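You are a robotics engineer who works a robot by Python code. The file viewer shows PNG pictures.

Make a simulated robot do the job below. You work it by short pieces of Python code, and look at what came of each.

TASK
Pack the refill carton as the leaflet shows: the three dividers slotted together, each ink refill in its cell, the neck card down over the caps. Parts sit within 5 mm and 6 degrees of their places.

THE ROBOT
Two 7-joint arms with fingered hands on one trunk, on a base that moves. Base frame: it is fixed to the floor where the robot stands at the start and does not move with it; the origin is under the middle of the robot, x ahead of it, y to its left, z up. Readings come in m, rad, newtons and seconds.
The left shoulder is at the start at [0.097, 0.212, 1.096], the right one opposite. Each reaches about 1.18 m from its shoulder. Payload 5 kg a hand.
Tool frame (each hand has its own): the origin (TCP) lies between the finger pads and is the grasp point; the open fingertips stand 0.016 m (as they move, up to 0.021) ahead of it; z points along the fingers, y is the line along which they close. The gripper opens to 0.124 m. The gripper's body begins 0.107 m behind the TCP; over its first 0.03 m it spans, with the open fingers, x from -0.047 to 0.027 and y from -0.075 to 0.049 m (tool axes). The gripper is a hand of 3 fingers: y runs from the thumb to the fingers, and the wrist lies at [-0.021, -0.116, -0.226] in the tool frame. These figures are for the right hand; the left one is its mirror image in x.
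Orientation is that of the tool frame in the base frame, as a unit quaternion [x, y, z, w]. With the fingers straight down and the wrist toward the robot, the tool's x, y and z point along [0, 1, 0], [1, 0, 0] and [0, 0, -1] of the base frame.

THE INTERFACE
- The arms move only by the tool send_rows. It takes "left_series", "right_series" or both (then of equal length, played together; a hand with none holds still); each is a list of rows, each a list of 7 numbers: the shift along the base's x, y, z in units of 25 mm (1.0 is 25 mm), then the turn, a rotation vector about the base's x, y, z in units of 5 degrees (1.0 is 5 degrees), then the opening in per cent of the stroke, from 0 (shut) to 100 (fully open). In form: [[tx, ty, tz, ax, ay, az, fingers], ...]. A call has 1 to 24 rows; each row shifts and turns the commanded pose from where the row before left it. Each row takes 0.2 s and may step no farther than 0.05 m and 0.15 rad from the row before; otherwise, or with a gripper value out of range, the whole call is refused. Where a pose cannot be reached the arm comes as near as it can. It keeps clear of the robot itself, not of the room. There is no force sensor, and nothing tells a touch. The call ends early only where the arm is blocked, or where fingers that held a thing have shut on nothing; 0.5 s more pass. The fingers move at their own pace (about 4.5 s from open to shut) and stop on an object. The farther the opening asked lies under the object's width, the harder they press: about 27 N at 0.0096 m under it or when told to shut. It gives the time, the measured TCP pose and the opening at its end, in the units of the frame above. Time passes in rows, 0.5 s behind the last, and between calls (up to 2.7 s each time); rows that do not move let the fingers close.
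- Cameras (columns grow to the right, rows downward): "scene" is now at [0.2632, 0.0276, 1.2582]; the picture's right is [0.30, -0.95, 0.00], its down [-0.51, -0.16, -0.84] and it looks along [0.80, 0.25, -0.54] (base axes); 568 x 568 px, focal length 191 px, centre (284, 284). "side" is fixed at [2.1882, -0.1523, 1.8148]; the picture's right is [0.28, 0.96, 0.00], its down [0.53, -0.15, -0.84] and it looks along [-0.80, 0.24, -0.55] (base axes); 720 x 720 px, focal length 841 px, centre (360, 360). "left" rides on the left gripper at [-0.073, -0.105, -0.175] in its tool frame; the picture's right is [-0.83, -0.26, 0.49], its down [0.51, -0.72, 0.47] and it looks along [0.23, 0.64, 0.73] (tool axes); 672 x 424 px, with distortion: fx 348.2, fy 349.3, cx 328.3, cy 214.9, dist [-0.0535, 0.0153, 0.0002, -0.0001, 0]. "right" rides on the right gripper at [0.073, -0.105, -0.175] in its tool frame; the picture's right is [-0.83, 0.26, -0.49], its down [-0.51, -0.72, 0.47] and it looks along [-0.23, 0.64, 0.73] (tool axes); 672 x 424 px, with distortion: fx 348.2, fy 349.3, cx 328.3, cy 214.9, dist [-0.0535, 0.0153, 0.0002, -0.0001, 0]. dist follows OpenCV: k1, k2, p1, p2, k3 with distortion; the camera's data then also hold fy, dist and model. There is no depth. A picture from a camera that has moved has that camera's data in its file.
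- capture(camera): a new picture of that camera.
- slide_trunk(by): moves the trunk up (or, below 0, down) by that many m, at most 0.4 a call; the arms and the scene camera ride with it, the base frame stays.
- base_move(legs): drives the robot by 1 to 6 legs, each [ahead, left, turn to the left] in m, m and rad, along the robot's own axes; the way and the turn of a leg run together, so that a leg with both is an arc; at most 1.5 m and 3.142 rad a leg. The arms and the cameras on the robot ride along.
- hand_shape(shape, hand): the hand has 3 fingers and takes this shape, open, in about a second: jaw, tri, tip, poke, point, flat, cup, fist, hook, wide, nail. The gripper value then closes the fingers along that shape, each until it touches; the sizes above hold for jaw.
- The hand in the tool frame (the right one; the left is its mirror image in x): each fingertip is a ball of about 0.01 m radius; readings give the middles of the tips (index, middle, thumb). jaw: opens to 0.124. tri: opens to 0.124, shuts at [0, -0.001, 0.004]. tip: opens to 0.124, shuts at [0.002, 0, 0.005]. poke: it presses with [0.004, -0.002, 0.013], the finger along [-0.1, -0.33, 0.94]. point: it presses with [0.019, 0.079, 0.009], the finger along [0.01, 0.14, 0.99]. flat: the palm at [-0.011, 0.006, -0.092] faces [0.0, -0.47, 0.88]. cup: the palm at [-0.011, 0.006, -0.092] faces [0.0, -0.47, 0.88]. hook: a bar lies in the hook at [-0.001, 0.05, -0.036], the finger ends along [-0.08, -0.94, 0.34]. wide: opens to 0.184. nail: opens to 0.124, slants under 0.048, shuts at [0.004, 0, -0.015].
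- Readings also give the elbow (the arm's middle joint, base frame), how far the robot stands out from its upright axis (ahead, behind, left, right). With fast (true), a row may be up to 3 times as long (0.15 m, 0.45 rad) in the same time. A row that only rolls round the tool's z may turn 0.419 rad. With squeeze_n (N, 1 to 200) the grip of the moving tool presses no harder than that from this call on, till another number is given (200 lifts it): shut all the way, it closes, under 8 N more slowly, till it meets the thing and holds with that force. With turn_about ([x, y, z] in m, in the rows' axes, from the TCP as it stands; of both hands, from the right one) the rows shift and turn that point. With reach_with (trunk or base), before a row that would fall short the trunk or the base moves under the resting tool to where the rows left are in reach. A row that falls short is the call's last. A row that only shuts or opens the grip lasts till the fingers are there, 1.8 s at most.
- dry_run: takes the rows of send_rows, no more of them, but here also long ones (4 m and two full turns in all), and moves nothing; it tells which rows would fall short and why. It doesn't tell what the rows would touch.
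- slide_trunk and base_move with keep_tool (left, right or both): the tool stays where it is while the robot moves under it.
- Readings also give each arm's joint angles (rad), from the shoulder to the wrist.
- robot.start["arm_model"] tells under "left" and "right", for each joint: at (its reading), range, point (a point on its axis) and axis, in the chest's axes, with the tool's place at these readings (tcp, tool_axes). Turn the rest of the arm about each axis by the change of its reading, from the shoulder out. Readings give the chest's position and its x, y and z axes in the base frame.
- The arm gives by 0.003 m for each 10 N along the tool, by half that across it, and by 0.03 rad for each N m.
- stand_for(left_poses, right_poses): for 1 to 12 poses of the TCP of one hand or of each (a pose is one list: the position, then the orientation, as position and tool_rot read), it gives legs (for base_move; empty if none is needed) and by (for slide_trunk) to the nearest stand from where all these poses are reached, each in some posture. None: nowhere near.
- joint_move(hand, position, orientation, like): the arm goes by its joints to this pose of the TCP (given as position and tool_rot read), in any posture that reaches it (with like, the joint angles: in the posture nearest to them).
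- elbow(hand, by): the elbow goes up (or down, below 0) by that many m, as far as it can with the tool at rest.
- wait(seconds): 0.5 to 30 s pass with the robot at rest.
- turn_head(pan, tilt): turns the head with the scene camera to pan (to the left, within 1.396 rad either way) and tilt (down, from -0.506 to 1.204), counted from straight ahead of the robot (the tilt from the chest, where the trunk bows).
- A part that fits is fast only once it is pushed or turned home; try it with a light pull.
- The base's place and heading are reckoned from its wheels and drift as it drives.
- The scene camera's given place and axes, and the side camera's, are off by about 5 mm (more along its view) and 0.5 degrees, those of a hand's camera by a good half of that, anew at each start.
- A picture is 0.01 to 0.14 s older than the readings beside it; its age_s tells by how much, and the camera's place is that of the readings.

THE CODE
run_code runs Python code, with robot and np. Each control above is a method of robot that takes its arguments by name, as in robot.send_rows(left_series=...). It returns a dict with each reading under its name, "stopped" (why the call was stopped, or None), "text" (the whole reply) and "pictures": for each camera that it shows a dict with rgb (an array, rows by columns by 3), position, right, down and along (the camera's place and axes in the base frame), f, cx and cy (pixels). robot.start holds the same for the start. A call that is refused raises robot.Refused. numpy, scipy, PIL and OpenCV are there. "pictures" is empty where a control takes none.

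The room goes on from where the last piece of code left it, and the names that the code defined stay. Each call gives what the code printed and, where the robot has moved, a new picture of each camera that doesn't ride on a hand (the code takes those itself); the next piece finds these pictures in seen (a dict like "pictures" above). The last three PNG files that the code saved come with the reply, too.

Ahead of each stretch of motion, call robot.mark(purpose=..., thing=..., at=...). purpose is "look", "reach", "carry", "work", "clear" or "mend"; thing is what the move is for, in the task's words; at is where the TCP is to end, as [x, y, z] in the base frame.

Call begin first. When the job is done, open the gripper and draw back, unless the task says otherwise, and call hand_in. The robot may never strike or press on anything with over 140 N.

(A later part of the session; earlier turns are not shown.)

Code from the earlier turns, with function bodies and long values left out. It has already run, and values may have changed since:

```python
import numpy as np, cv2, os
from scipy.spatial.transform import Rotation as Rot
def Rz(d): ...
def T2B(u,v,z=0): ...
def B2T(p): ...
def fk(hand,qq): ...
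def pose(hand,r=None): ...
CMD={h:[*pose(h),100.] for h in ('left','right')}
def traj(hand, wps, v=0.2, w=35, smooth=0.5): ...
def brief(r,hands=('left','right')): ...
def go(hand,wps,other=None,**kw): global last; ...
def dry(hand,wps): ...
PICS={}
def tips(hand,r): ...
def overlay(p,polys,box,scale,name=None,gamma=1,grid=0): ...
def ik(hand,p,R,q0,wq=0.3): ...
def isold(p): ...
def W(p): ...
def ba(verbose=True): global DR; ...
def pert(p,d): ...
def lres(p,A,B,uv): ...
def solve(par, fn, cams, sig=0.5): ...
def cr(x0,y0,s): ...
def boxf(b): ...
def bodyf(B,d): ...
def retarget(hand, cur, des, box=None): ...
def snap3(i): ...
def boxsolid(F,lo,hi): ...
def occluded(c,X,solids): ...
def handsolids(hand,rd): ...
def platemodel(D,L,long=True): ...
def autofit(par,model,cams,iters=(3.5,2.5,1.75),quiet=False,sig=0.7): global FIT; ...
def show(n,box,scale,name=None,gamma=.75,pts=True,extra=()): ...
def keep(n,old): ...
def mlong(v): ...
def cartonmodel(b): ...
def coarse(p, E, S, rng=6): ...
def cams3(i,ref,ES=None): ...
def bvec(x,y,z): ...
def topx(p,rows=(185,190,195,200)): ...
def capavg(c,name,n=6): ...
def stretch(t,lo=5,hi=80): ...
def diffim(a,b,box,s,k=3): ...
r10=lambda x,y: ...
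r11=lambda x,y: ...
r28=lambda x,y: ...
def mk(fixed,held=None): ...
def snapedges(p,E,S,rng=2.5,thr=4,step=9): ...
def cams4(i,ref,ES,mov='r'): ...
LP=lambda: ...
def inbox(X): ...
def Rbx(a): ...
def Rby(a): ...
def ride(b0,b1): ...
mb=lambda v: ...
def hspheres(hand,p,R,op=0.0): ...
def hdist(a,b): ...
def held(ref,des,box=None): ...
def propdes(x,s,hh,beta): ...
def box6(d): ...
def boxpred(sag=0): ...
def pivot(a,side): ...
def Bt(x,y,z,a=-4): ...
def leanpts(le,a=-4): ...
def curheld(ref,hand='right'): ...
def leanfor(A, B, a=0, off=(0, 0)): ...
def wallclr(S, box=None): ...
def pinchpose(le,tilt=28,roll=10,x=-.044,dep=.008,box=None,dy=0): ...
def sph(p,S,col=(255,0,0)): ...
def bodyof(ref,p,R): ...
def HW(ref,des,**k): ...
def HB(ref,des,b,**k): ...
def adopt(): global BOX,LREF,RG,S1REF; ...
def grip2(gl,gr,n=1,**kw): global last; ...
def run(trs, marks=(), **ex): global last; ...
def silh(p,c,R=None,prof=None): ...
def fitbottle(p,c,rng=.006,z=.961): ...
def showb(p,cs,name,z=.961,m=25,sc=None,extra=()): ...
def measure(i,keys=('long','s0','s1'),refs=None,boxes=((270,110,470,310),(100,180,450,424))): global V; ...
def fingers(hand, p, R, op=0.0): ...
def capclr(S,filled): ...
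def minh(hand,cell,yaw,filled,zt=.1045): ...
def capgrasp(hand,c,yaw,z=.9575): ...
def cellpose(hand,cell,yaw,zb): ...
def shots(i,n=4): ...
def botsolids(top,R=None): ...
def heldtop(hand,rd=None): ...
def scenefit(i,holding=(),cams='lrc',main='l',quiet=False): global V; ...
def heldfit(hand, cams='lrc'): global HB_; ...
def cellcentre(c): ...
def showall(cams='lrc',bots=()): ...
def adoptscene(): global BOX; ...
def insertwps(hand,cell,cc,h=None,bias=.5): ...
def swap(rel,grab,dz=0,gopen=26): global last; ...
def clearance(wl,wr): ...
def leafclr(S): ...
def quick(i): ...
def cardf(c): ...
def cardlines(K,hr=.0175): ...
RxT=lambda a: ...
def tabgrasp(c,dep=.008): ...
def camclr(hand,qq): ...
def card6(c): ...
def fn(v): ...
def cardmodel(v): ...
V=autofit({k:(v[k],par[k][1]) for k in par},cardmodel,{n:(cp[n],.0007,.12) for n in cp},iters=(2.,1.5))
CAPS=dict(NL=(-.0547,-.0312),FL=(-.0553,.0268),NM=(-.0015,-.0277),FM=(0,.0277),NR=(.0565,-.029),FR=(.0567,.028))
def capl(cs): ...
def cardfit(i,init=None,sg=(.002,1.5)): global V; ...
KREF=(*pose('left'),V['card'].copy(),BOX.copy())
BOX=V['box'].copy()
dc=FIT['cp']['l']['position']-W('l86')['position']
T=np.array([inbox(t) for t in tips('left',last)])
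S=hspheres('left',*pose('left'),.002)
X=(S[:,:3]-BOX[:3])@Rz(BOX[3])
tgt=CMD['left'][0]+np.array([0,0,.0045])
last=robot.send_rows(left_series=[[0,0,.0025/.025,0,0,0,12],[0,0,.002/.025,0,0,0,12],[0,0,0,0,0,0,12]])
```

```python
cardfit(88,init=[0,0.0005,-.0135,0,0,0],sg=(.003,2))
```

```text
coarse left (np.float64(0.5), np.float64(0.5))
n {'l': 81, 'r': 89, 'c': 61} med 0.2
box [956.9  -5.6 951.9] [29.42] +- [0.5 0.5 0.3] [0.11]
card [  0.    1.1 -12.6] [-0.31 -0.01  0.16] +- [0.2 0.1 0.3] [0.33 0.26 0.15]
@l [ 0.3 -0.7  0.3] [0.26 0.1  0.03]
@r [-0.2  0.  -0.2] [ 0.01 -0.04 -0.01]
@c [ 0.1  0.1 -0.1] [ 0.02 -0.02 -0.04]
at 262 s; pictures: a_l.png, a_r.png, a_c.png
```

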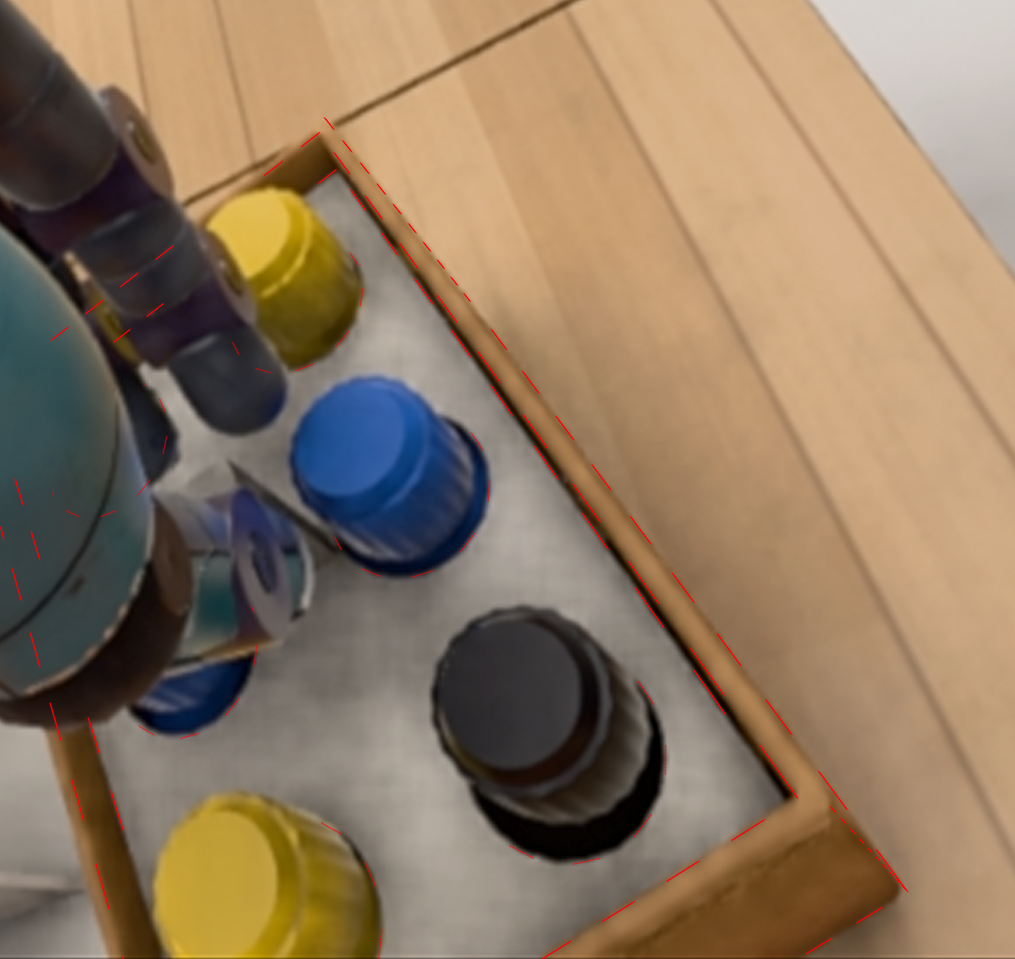

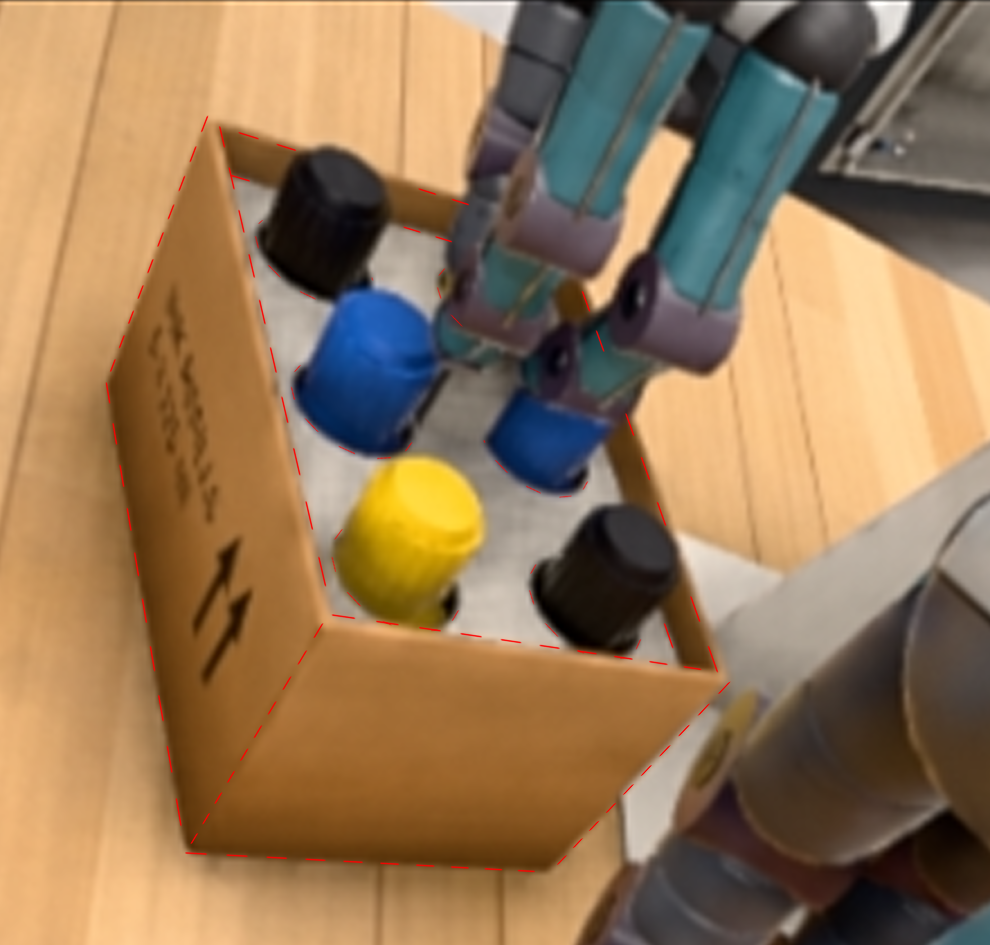

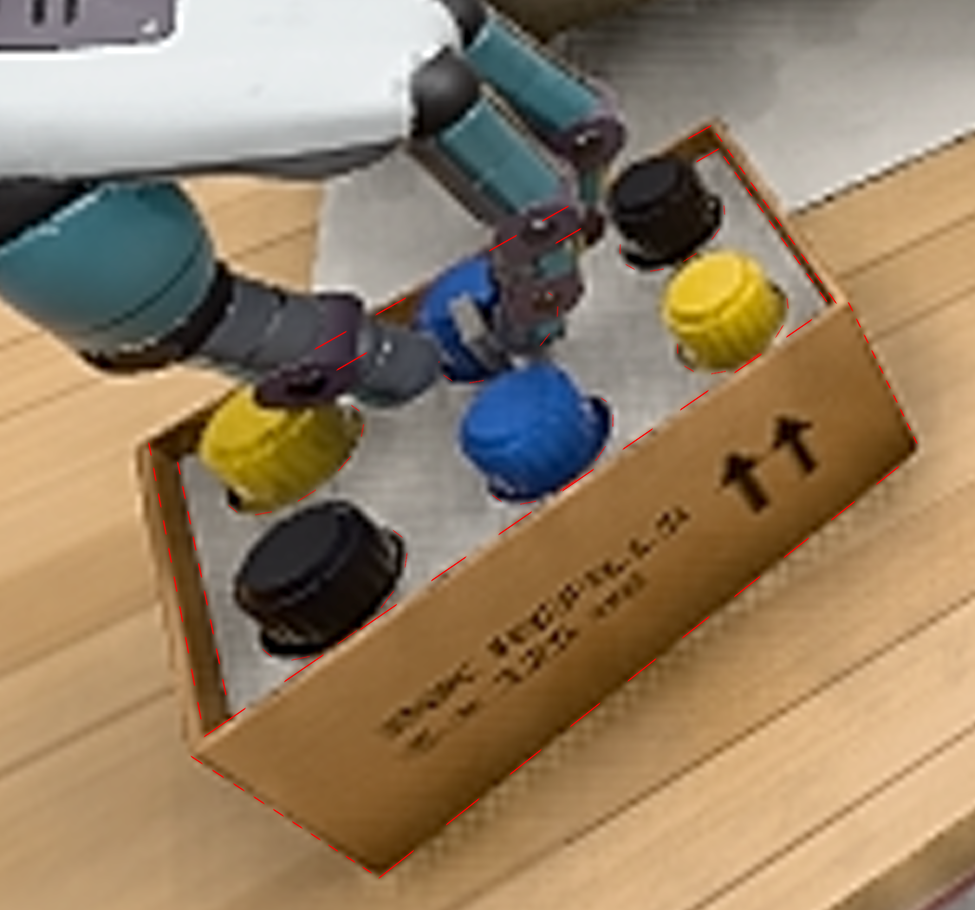

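```python
p0,R0,_=CMD['left']
print(B2T(p0))
```

```text
[0.4116 0.1545 0.9826]
at 262 s; pictures: none, as the robot has not moved
```

```python
pe=T2B(.26,.13,1.06)
wps=[dict(p=p0+[0,0,.045],g=20,v=.1),dict(p=pe,g=60,v=.18)]
dry('left',wps)
tr=traj('left',wps)
for p,R,g in tr:
    S=hspheres('left',p,R,g/100*.124)
    print(B2T(p).round(3),round(g),leafclr(S),round((S[:,2]-S[:,3]).min()-BOX[2],3))
```

```text
every row is in reach
left fingertips at the last pose, as now bent (base frame): [[0.836, -0.079, 1.057], [0.828, -0.055, 1.057], [0.802, -0.083, 1.056]]
[0.412 0.155 0.986] 13 0.094 0.017
[0.412 0.155 0.996] 14 0.098 0.027
[0.41  0.154 1.012] 18 0.102 0.042
[0.398 0.152 1.025] 23 0.106 0.056
[0.374 0.149 1.035] 30 0.111 0.066
[0.343 0.143 1.042] 38 0.117 0.072
[0.312 0.138 1.049] 46 0.123 0.079
[0.284 0.134 1.055] 54 0.127 0.084
[0.266 0.131 1.059] 58 0.13 0.088
[0.26 0.13 1.06] 60 0.131 0.089
(hand, p, R, q0, wq=0.3)
at 262 s; pictures: scene, side
```

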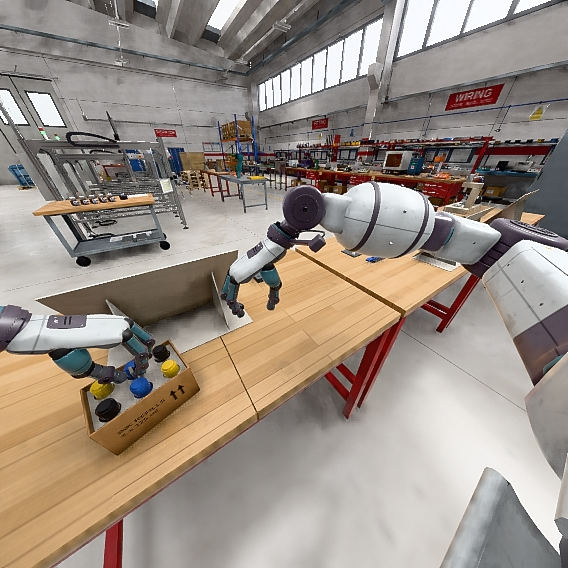

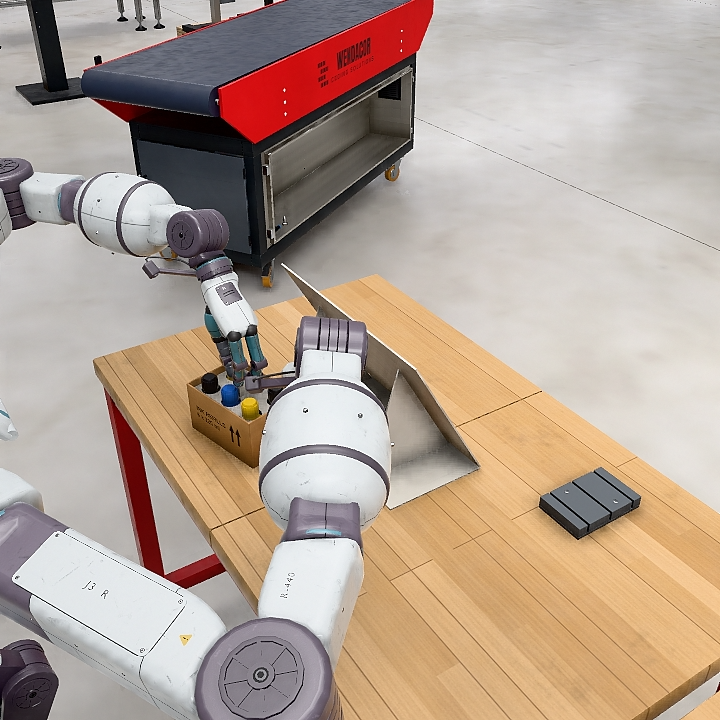

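```python
q0=last['left_joint angles']
pe=T2B(.25,.15,1.045)
r=ik('left',pe,R0,q0); print(r)
assert r[1]<.5 and r[0][5]>-1.15, r
wps=[dict(p=p0+[0,0,.047],g=20,v=.1),dict(p=pe,g=60,v=.16)]
robot.mark(purpose='clear',thing='neck card',at=[float(x) for x in pe])
go('left',wps)
shots(89,5)
overlay(PICS['l89'],[],(220,0,672,424),2.2,'a_l.png',.9)
overlay(PICS['c89'],[],(49,311,209,461),6,'a_c.png',.9)
overlay(PICS['r89'],[],(180,0,420,220),4,'a_r.png',1)
```

```text
(array([ 2.3 ,  1.27, -1.6 ,  2.04,  2.17, -1.15, -0.79]), np.float64(0.0), array([-0.16, -0.18,  1.21]), array([0.12, 0.16, 1.26]))
Traceback (most recent call last):
  File "code142", line 4, in <module>
    assert r[1]<.5 and r[0][5]>-1.15, r
           ^^^^^^^^^^^^^^^^^^^^^^^^^
AssertionError: (array([ 2.3 ,  1.27, -1.6 ,  2.04,  2.17, -1.15, -0.79]), np.float64(0.0), array([-0.16, -0.18,  1.21]), array([0.12, 0.16, 1.26]))
at 262 s; pictures: none, as the robot has not moved
```

```python
def camclr(hand,q,p,R):
    Cc=np.array(last['chest axes']).T; c=np.array(last['chest position'])
    pts=fk(hand,np.array(q))[2]@Cc.T+c
    cam=p+R@np.array([-.078,-.115,-.186]); a,b=pts[3],pts[5]
    t=np.clip((cam-a)@(b-a)/((b-a)@(b-a)),0,1)
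    return round(np.linalg.norm(cam-a-t*(b-a)),3),round(t,2)
print('now',q0,camclr('left',q0,*pose('left')))
vdir=T2B(0,1,0)-T2B(0,0,0)
for u,v,z in ((.25,.15,1.045),(.27,.15,1.04),(.28,.17,1.04)):
    for tl in (0,-10,-20):
        R=Rot.from_rotvec(vdir*np.radians(tl)).as_matrix()@R0
        p=T2B(u,v,z); r=ik('left',p,R,q0); print(u,v,z,tl,r,camclr('left',r[0],p,R),leafclr(hspheres('left',p,R,.07)))
```

```text
now [2.182, 1.0, -1.597, 2.11, 1.911, -0.923, -0.466] (np.float64(0.099), np.float64(0.9))
0.25 0.15 1.045 0 (array([ 2.3 ,  1.27, -1.6 ,  2.04,  2.17, -1.15, -0.79]), np.float64(0.0), array([-0.16, -0.18,  1.21]), array([0.12, 0.16, 1.26])) (np.float64(0.077), np.float64(0.84)) 0.111
0.25 0.15 1.045 -10 (array([ 2.25,  1.32, -1.6 ,  2.01,  2.33, -1.06, -0.94]), np.float64(0.0), array([-0.17, -0.2 ,  1.2 ]), array([0.08, 0.16, 1.24])) (np.float64(0.078), np.float64(0.83)) 0.111
0.25 0.15 1.045 -20 (array([ 2.19,  1.36, -1.6 ,  1.99,  2.52, -1.  , -1.11]), np.float64(0.0), array([-0.18, -0.22,  1.19]), array([0.05, 0.16, 1.2 ])) (np.float64(0.076), np.float64(0.83)) 0.112
0.27 0.15 1.04 0 (array([ 2.29,  1.24, -1.6 ,  2.05,  2.15, -1.11, -0.75]), np.float64(0.0), array([-0.16, -0.17,  1.21]), array([0.14, 0.16, 1.26])) (np.float64(0.082), np.float64(0.84)) 0.111
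0.27 0.15 1.04 -10 (array([ 2.24,  1.3 , -1.6 ,  2.03,  2.31, -1.02, -0.91]), np.float64(0.0), array([-0.17, -0.19,  1.2 ]), array([0.1 , 0.16, 1.23])) (np.float64(0.083), np.float64(0.85)) 0.111
0.27 0.15 1.04 -20 (array([ 2.18,  1.34, -1.6 ,  2.01,  2.5 , -0.96, -1.09]), np.float64(0.0), array([-0.17, -0.21,  1.19]), array([0.07, 0.16, 1.2 ])) (np.float64(0.081), np.float64(0.84)) 0.111
0.28 0.17 1.04 0 (array([ 2.29,  1.2 , -1.6 ,  2.01,  2.14, -1.11, -0.75]), np.float64(0.0), array([-0.15, -0.15,  1.21]), array([0.15, 0.18, 1.26])) (np.float64(0.083), np.float64(0.85)) 0.091
0.28 0.17 1.04 -10 (array([ 2.24,  1.25, -1.6 ,  1.99,  2.31, -1.02, -0.9 ]), np.float64(0.0), array([-0.16, -0.17,  1.2 ]), array([0.11, 0.18, 1.23])) (np.float64(0.082), np.float64(0.85)) 0.091
0.28 0.17 1.04 -20 (array([ 2.18,  1.29, -1.6 ,  1.97,  2.5 , -0.95, -1.09]), np.float64(0.0), array([-0.16, -0.19,  1.19]), array([0.08, 0.18, 1.2 ])) (np.float64(0.081), np.float64(0.84)) 0.091
at 262 s; pictures: none, as the robot has not moved
```

```python
for u,v,z in ((.25,.12,1.05),(.27,.08,1.05),(.30,.04,1.05),(.33,.02,1.05)):
    for yw in (-15,0,15,30):
        R=Rot.from_rotvec([0,0,np.radians(yw)]).as_matrix()@R0
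        p=T2B(u,v,z); r=ik('left',p,R,q0); print(u,v,z,yw,r,camclr('left',r[0],p,R),leafclr(hspheres('left',p,R,.07)))
```

```text
0.25 0.12 1.05 -15 (array([ 2.31,  1.25, -1.6 ,  2.03,  2.28, -1.28, -1.01]), np.float64(0.0), array([-0.16, -0.17,  1.21]), array([0.13, 0.16, 1.27])) (np.float64(0.06), np.float64(0.8)) 0.151
0.25 0.12 1.05 0 (array([ 2.32,  1.32, -1.6 ,  2.11,  2.17, -1.15, -0.76]), np.float64(0.0), array([-0.17, -0.2 ,  1.21]), array([0.12, 0.13, 1.27])) (np.float64(0.079), np.float64(0.84)) 0.141
0.25 0.12 1.05 15 (array([ 2.34,  1.37, -1.6 ,  2.19,  2.  , -1.04, -0.45]), np.float64(0.0), array([-0.18, -0.23,  1.21]), array([0.12, 0.09, 1.27])) (np.float64(0.097), np.float64(0.89)) 0.127
0.25 0.12 1.05 30 (array([ 2.35,  1.41, -1.6 ,  2.28,  1.79, -0.99, -0.09]), np.float64(0.0), array([-0.18, -0.25,  1.2 ]), array([0.13, 0.06, 1.27])) (np.float64(0.104), np.float64(0.96)) 0.115
0.27 0.08 1.05 -15 (array([ 2.32,  1.29, -1.6 ,  2.14,  2.27, -1.23, -0.94]), np.float64(0.0), array([-0.16, -0.19,  1.21]), array([0.15, 0.12, 1.27])) (np.float64(0.068), np.float64(0.81)) 0.185
0.27 0.08 1.05 0 (array([ 2.34,  1.35, -1.6 ,  2.22,  2.15, -1.11, -0.68]), np.float64(0.0), array([-0.17, -0.22,  1.21]), array([0.14, 0.09, 1.27])) (np.float64(0.085), np.float64(0.85)) 0.181
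0.27 0.08 1.05 15 (array([ 2.36,  1.41, -1.6 ,  2.3 ,  1.97, -1.02, -0.36]), np.float64(0.0), array([-0.18, -0.24,  1.2 ]), array([0.14, 0.05, 1.27])) (np.float64(0.101), np.float64(0.91)) 0.166
0.27 0.08 1.05 30 (array([ 2.37,  1.44, -1.6 ,  2.39,  1.76, -0.99,  0.  ]), np.float64(0.0), array([-0.18, -0.26,  1.2 ]), array([0.15, 0.02, 1.27])) (np.float64(0.104), np.float64(0.98)) 0.154
0.3 0.04 1.05 -15 (array([ 2.34,  1.3 , -1.6 ,  2.26,  2.25, -1.17, -0.85]), np.float64(0.0), array([-0.17, -0.2 ,  1.21]), array([0.17, 0.08, 1.27])) (np.float64(0.075), np.float64(0.83)) 0.217
0.3 0.04 1.05 0 (array([ 2.36,  1.36, -1.6 ,  2.34,  2.11, -1.07, -0.57]), np.float64(0.0), array([-0.18, -0.23,  1.21]), array([0.17, 0.05, 1.27])) (np.float64(0.089), np.float64(0.87)) 0.221
0.3 0.04 1.05 15 (array([ 2.38,  1.41, -1.6 ,  2.42,  1.93, -1.  , -0.24]), np.float64(0.0), array([-0.18, -0.25,  1.21]), array([0.17, 0.01, 1.27])) (np.float64(0.101), np.float64(0.93)) 0.206
0.3 0.04 1.05 30 (array([ 2.4 ,  1.44, -1.6 ,  2.5 ,  1.71, -0.99,  0.14]), np.float64(0.0), array([-0.18, -0.26,  1.21]), array([ 0.18, -0.02,  1.27])) (np.float64(0.105), np.float64(1.0)) 0.194
0.33 0.02 1.05 -15 (array([ 2.35,  1.27, -1.6 ,  2.32,  2.23, -1.12, -0.76]), np.float64(0.0), array([-0.16, -0.18,  1.22]), array([0.2 , 0.06, 1.27])) (np.float64(0.083), np.float64(0.84)) 0.229
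0.33 0.02 1.05 0 (array([ 2.37,  1.33, -1.6 ,  2.4 ,  2.07, -1.02, -0.47]), np.float64(0.0), array([-0.17, -0.21,  1.21]), array([0.2 , 0.03, 1.27])) (np.float64(0.096), np.float64(0.89)) 0.24
0.33 0.02 1.05 15 (array([ 2.39,  1.38, -1.6 ,  2.48,  1.87, -0.97, -0.12]), np.float64(0.0), array([-0.18, -0.23,  1.21]), array([ 0.2 , -0.01,  1.27])) (np.float64(0.105), np.float64(0.96)) 0.226
0.33 0.02 1.05 30 (array([ 2.53,  1.37, -1.73,  2.51,  1.7 , -0.96,  0.22]), np.float64(3.02), array([-0.18, -0.24,  1.23]), array([ 0.21, -0.02,  1.27])) (np.float64(0.125), np.float64(1.0)) 0.214
at 262 s; pictures: none, as the robot has not moved
```

```python
pe=T2B(.26,.11,1.05); Re=Rot.from_rotvec([0,0,np.radians(16)]).as_matrix()@R0
wps=[dict(p=p0+[0,0,.047],g=20,v=.1),dict(p=pe,R=Re,g=60,v=.16)]
robot.mark(purpose='clear',thing='neck card',at=[float(x) for x in pe])
go('left',wps)
shots(89,5)
overlay(PICS['l89'],[],(220,0,672,424),2.2,'a_l.png',.9)
overlay(PICS['c89'],[],(49,311,209,461),6,'a_c.png',.9)
overlay(PICS['r89'],[],(180,0,420,220),4,'a_r.png',1)
```

```text
rows 10
t 264.3 stopped None
left [ 0.8222 -0.0935  1.0511] err mm [-1.8  2.3  1.1] deg [-0.21  0.01 -0.18] open 0.0659 q [2.299, 1.37, -1.546, 2.222, 1.976, -1.042, -0.393] elbow [0.4974, -0.5412, 1.2044]
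at 264 s; pictures: scene, side, a_l.png, a_c.png, a_r.png
```

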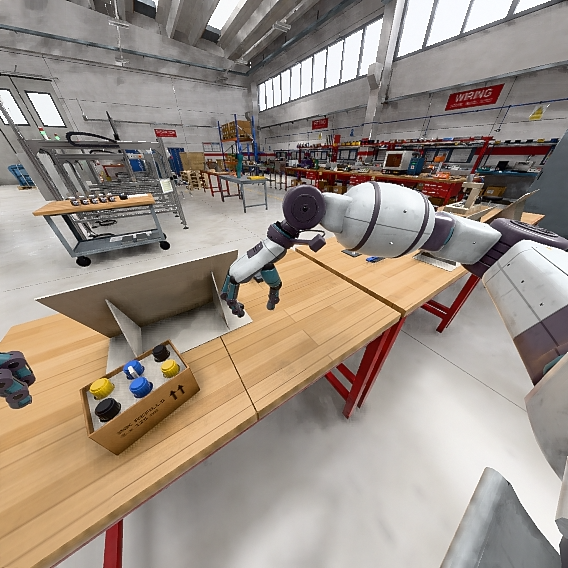

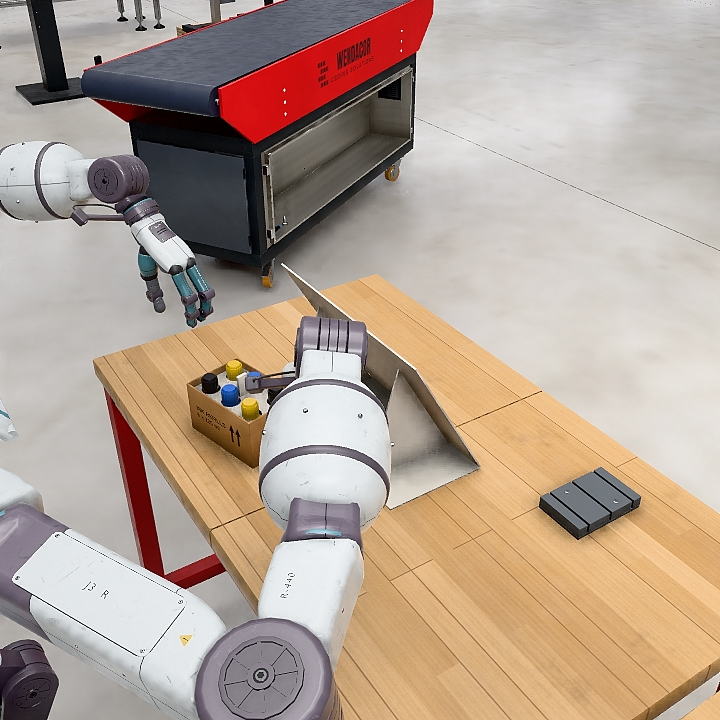

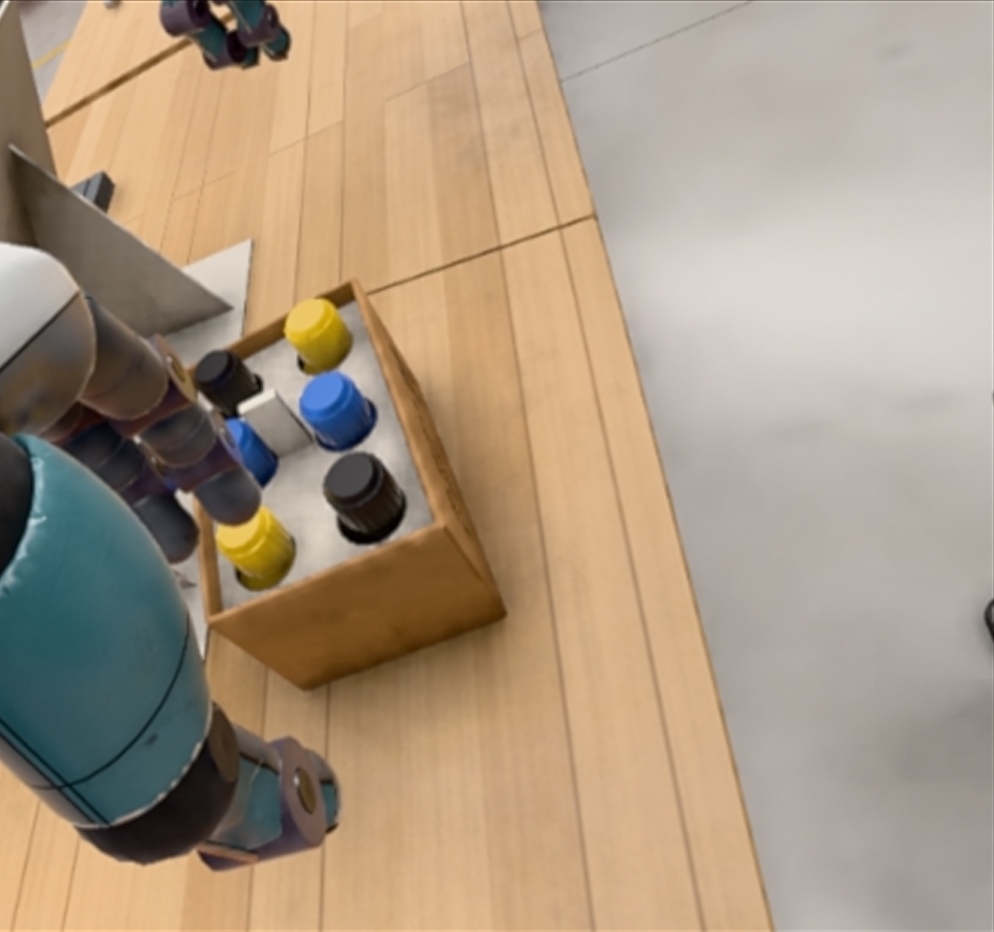

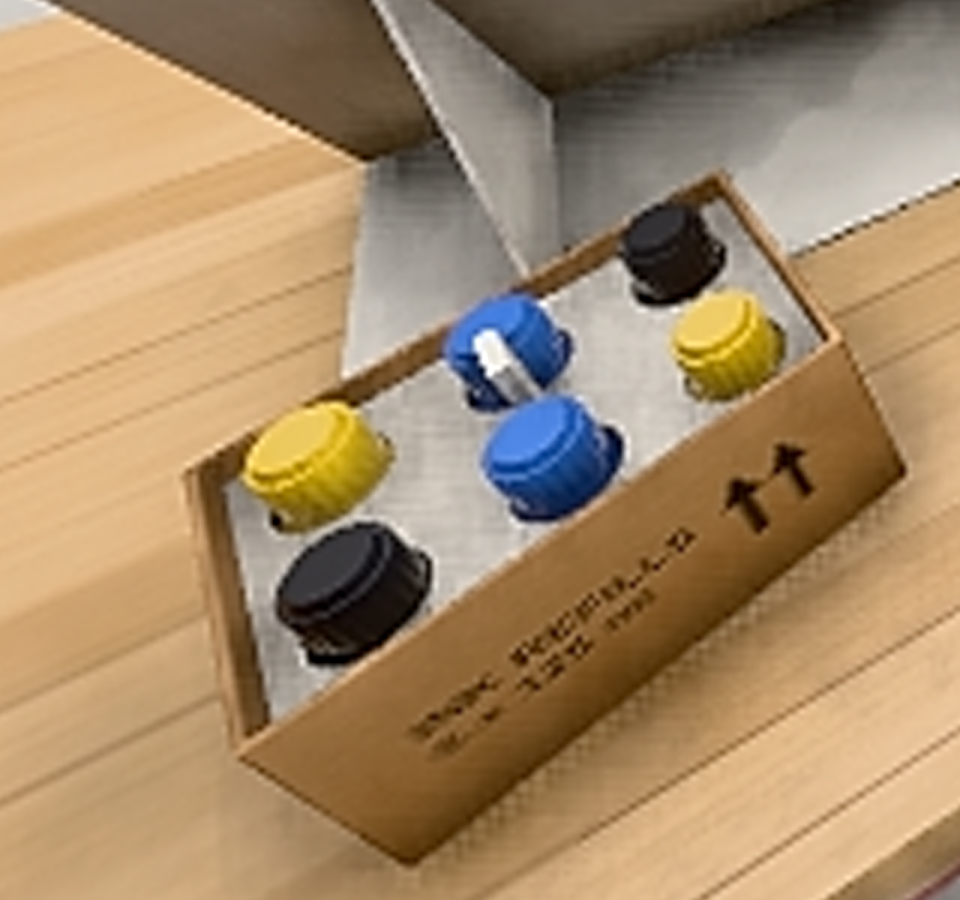

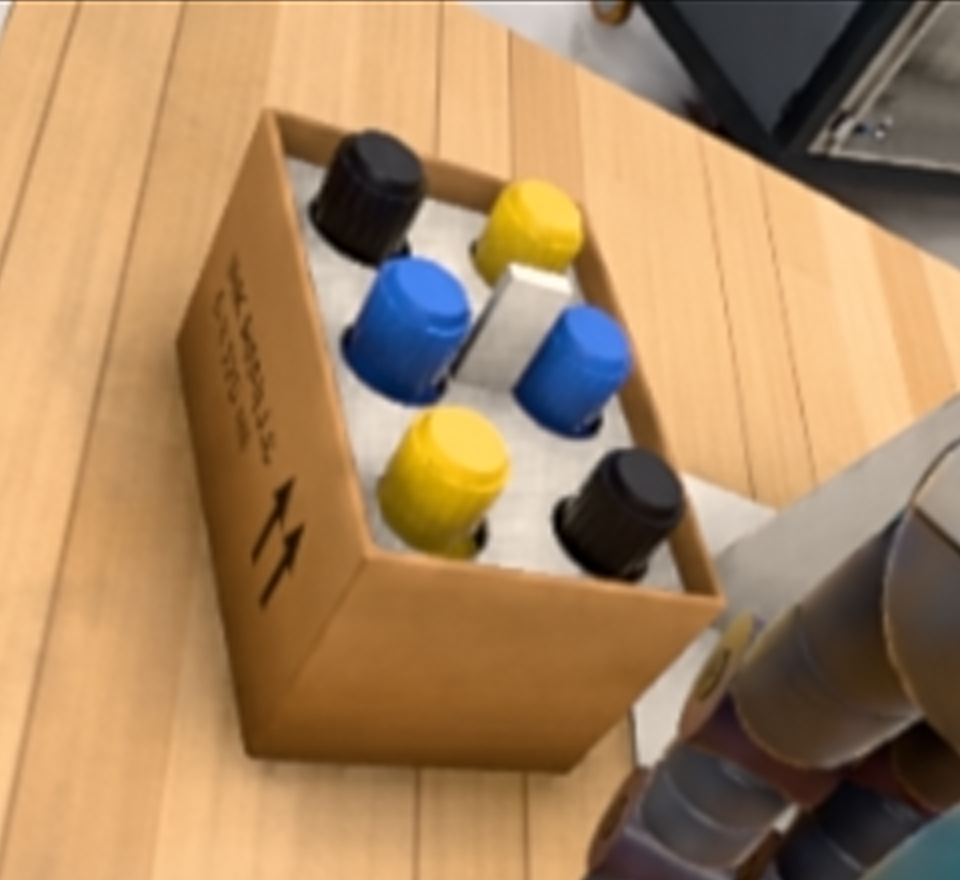

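```python
cardfit(90,init=[0,0.001,-.013,0,0,0],sg=(.003,2))
from PIL import Image
a=robot.start['pictures']['side']['rgb']; b=PICS['s90']['rgb']
Image.fromarray(np.hstack([np.asarray(a,dtype=np.uint8)[230:620,80:680],np.clip(b,0,255).astype(np.uint8)[230:620,80:680]])).resize((1800,585),Image.LANCZOS).save('cmp.png')
print([k for k in PICS][:30])
```

```text
coarse left (np.float64(0.0), np.float64(0.5))
n {'l': 87, 'r': 100, 'c': 74} med 0.18
box [956.8  -5.9 952. ] [29.45] +- [0.5 0.5 0.3] [0.12]
card [  0.1   1.3 -12.3] [-0.16 -0.05  0.01] +- [0.3 0.2 0.3] [0.32 0.21 0.22]
@l [ 0.7  0.3 -0.6] [-0.04  0.03  0.03]
@r [-0.2 -0.1 -0.1] [-0.01 -0.02 -0.  ]
@c [ 0.1  0.1 -0.2] [-0.   -0.03 -0.02]
['r1', 'l1', 'c1', 'l2', 's2', 'c0', 's0', 'l0', 'r0', 'l3', 's3', 's3b', 'l3b', 'c3', 'l4', 's4', 'l5', 's5', 'l6', 's6', 'l7', 's7', 'c7', 'l8', 'r8', 'c8', 's8', 'l9', 'r9', 'c9']
at 264 s; pictures: a_r.png, a_c.png, cmp.png
```

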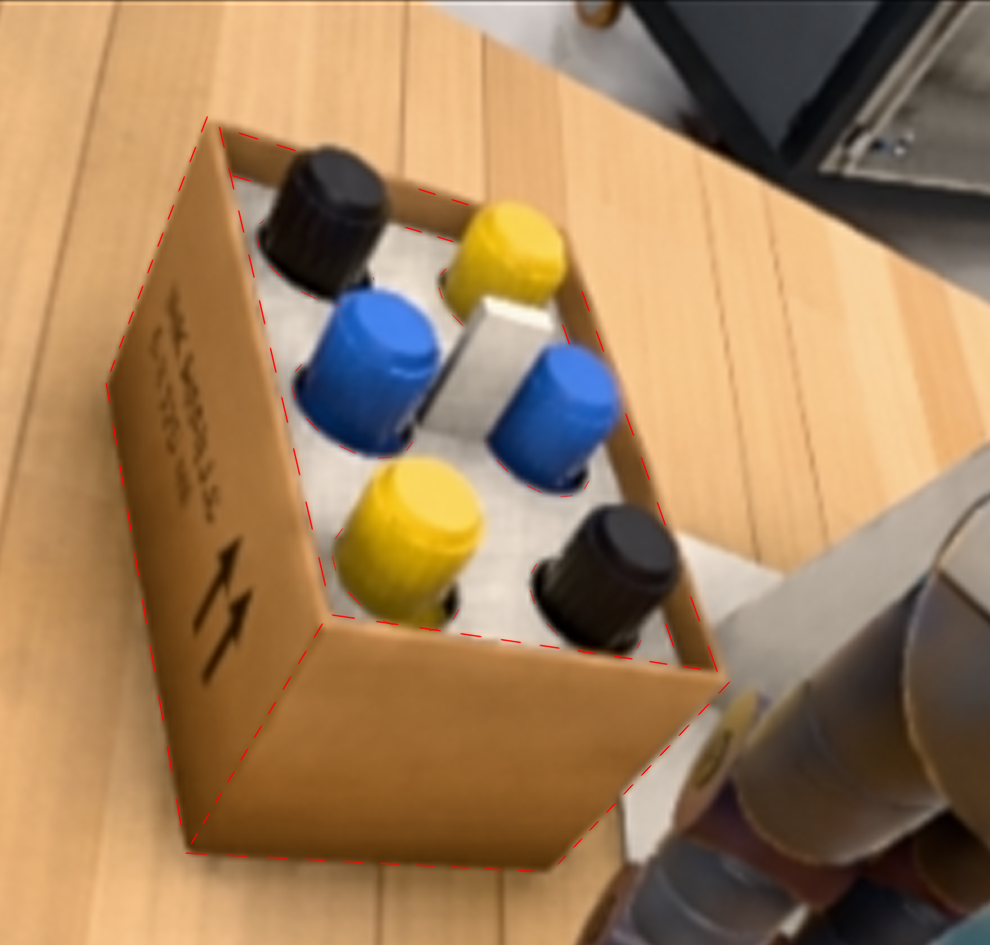

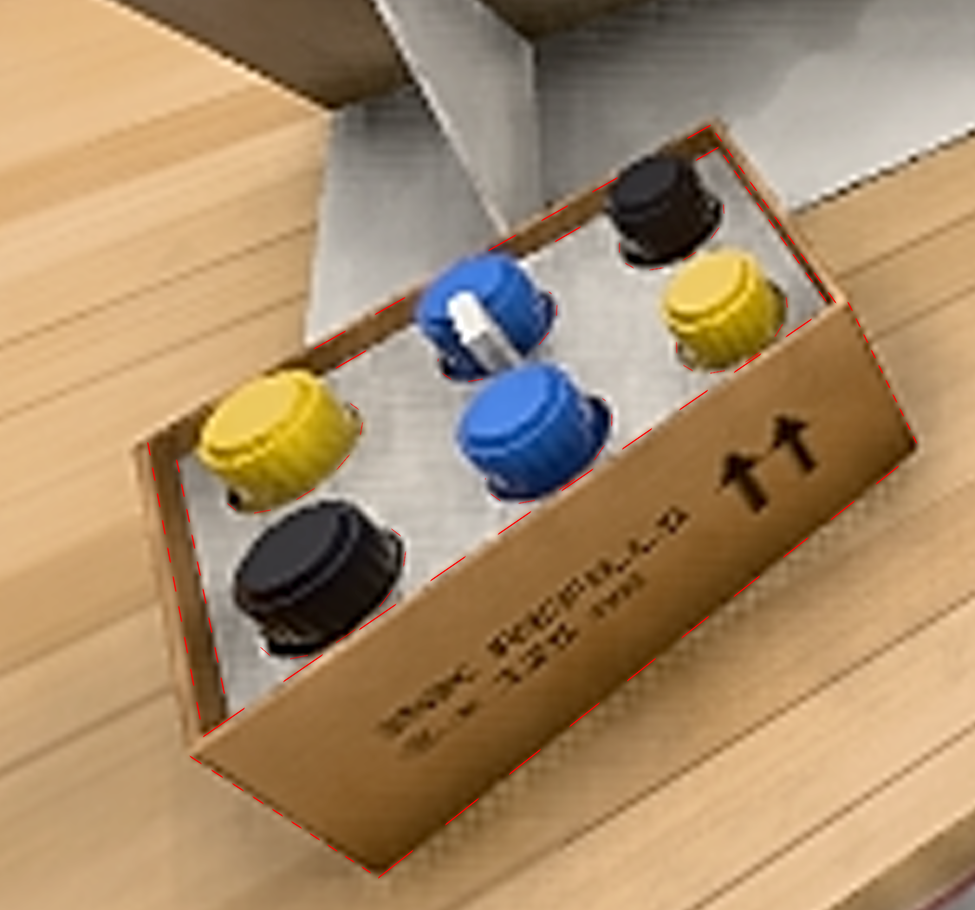

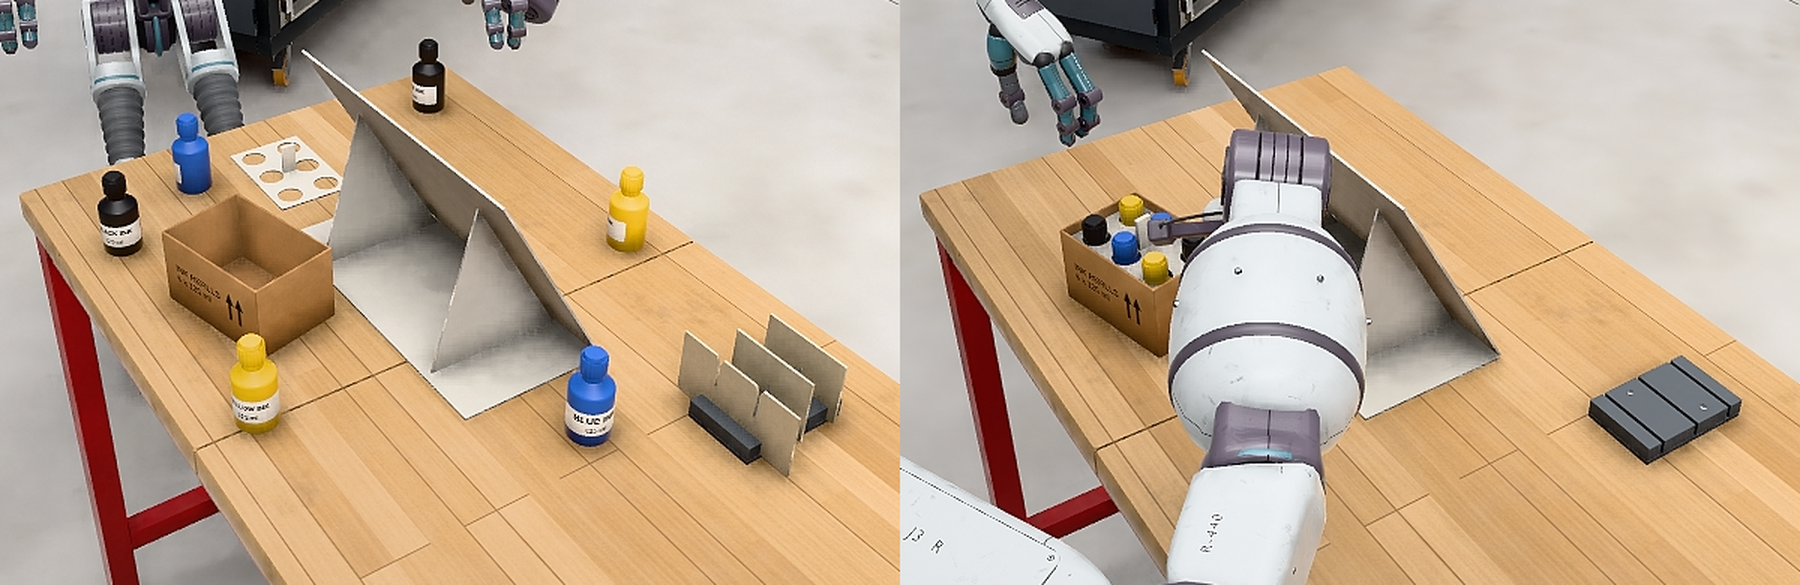

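Request:
hand_in()

```text
Handed in.
```

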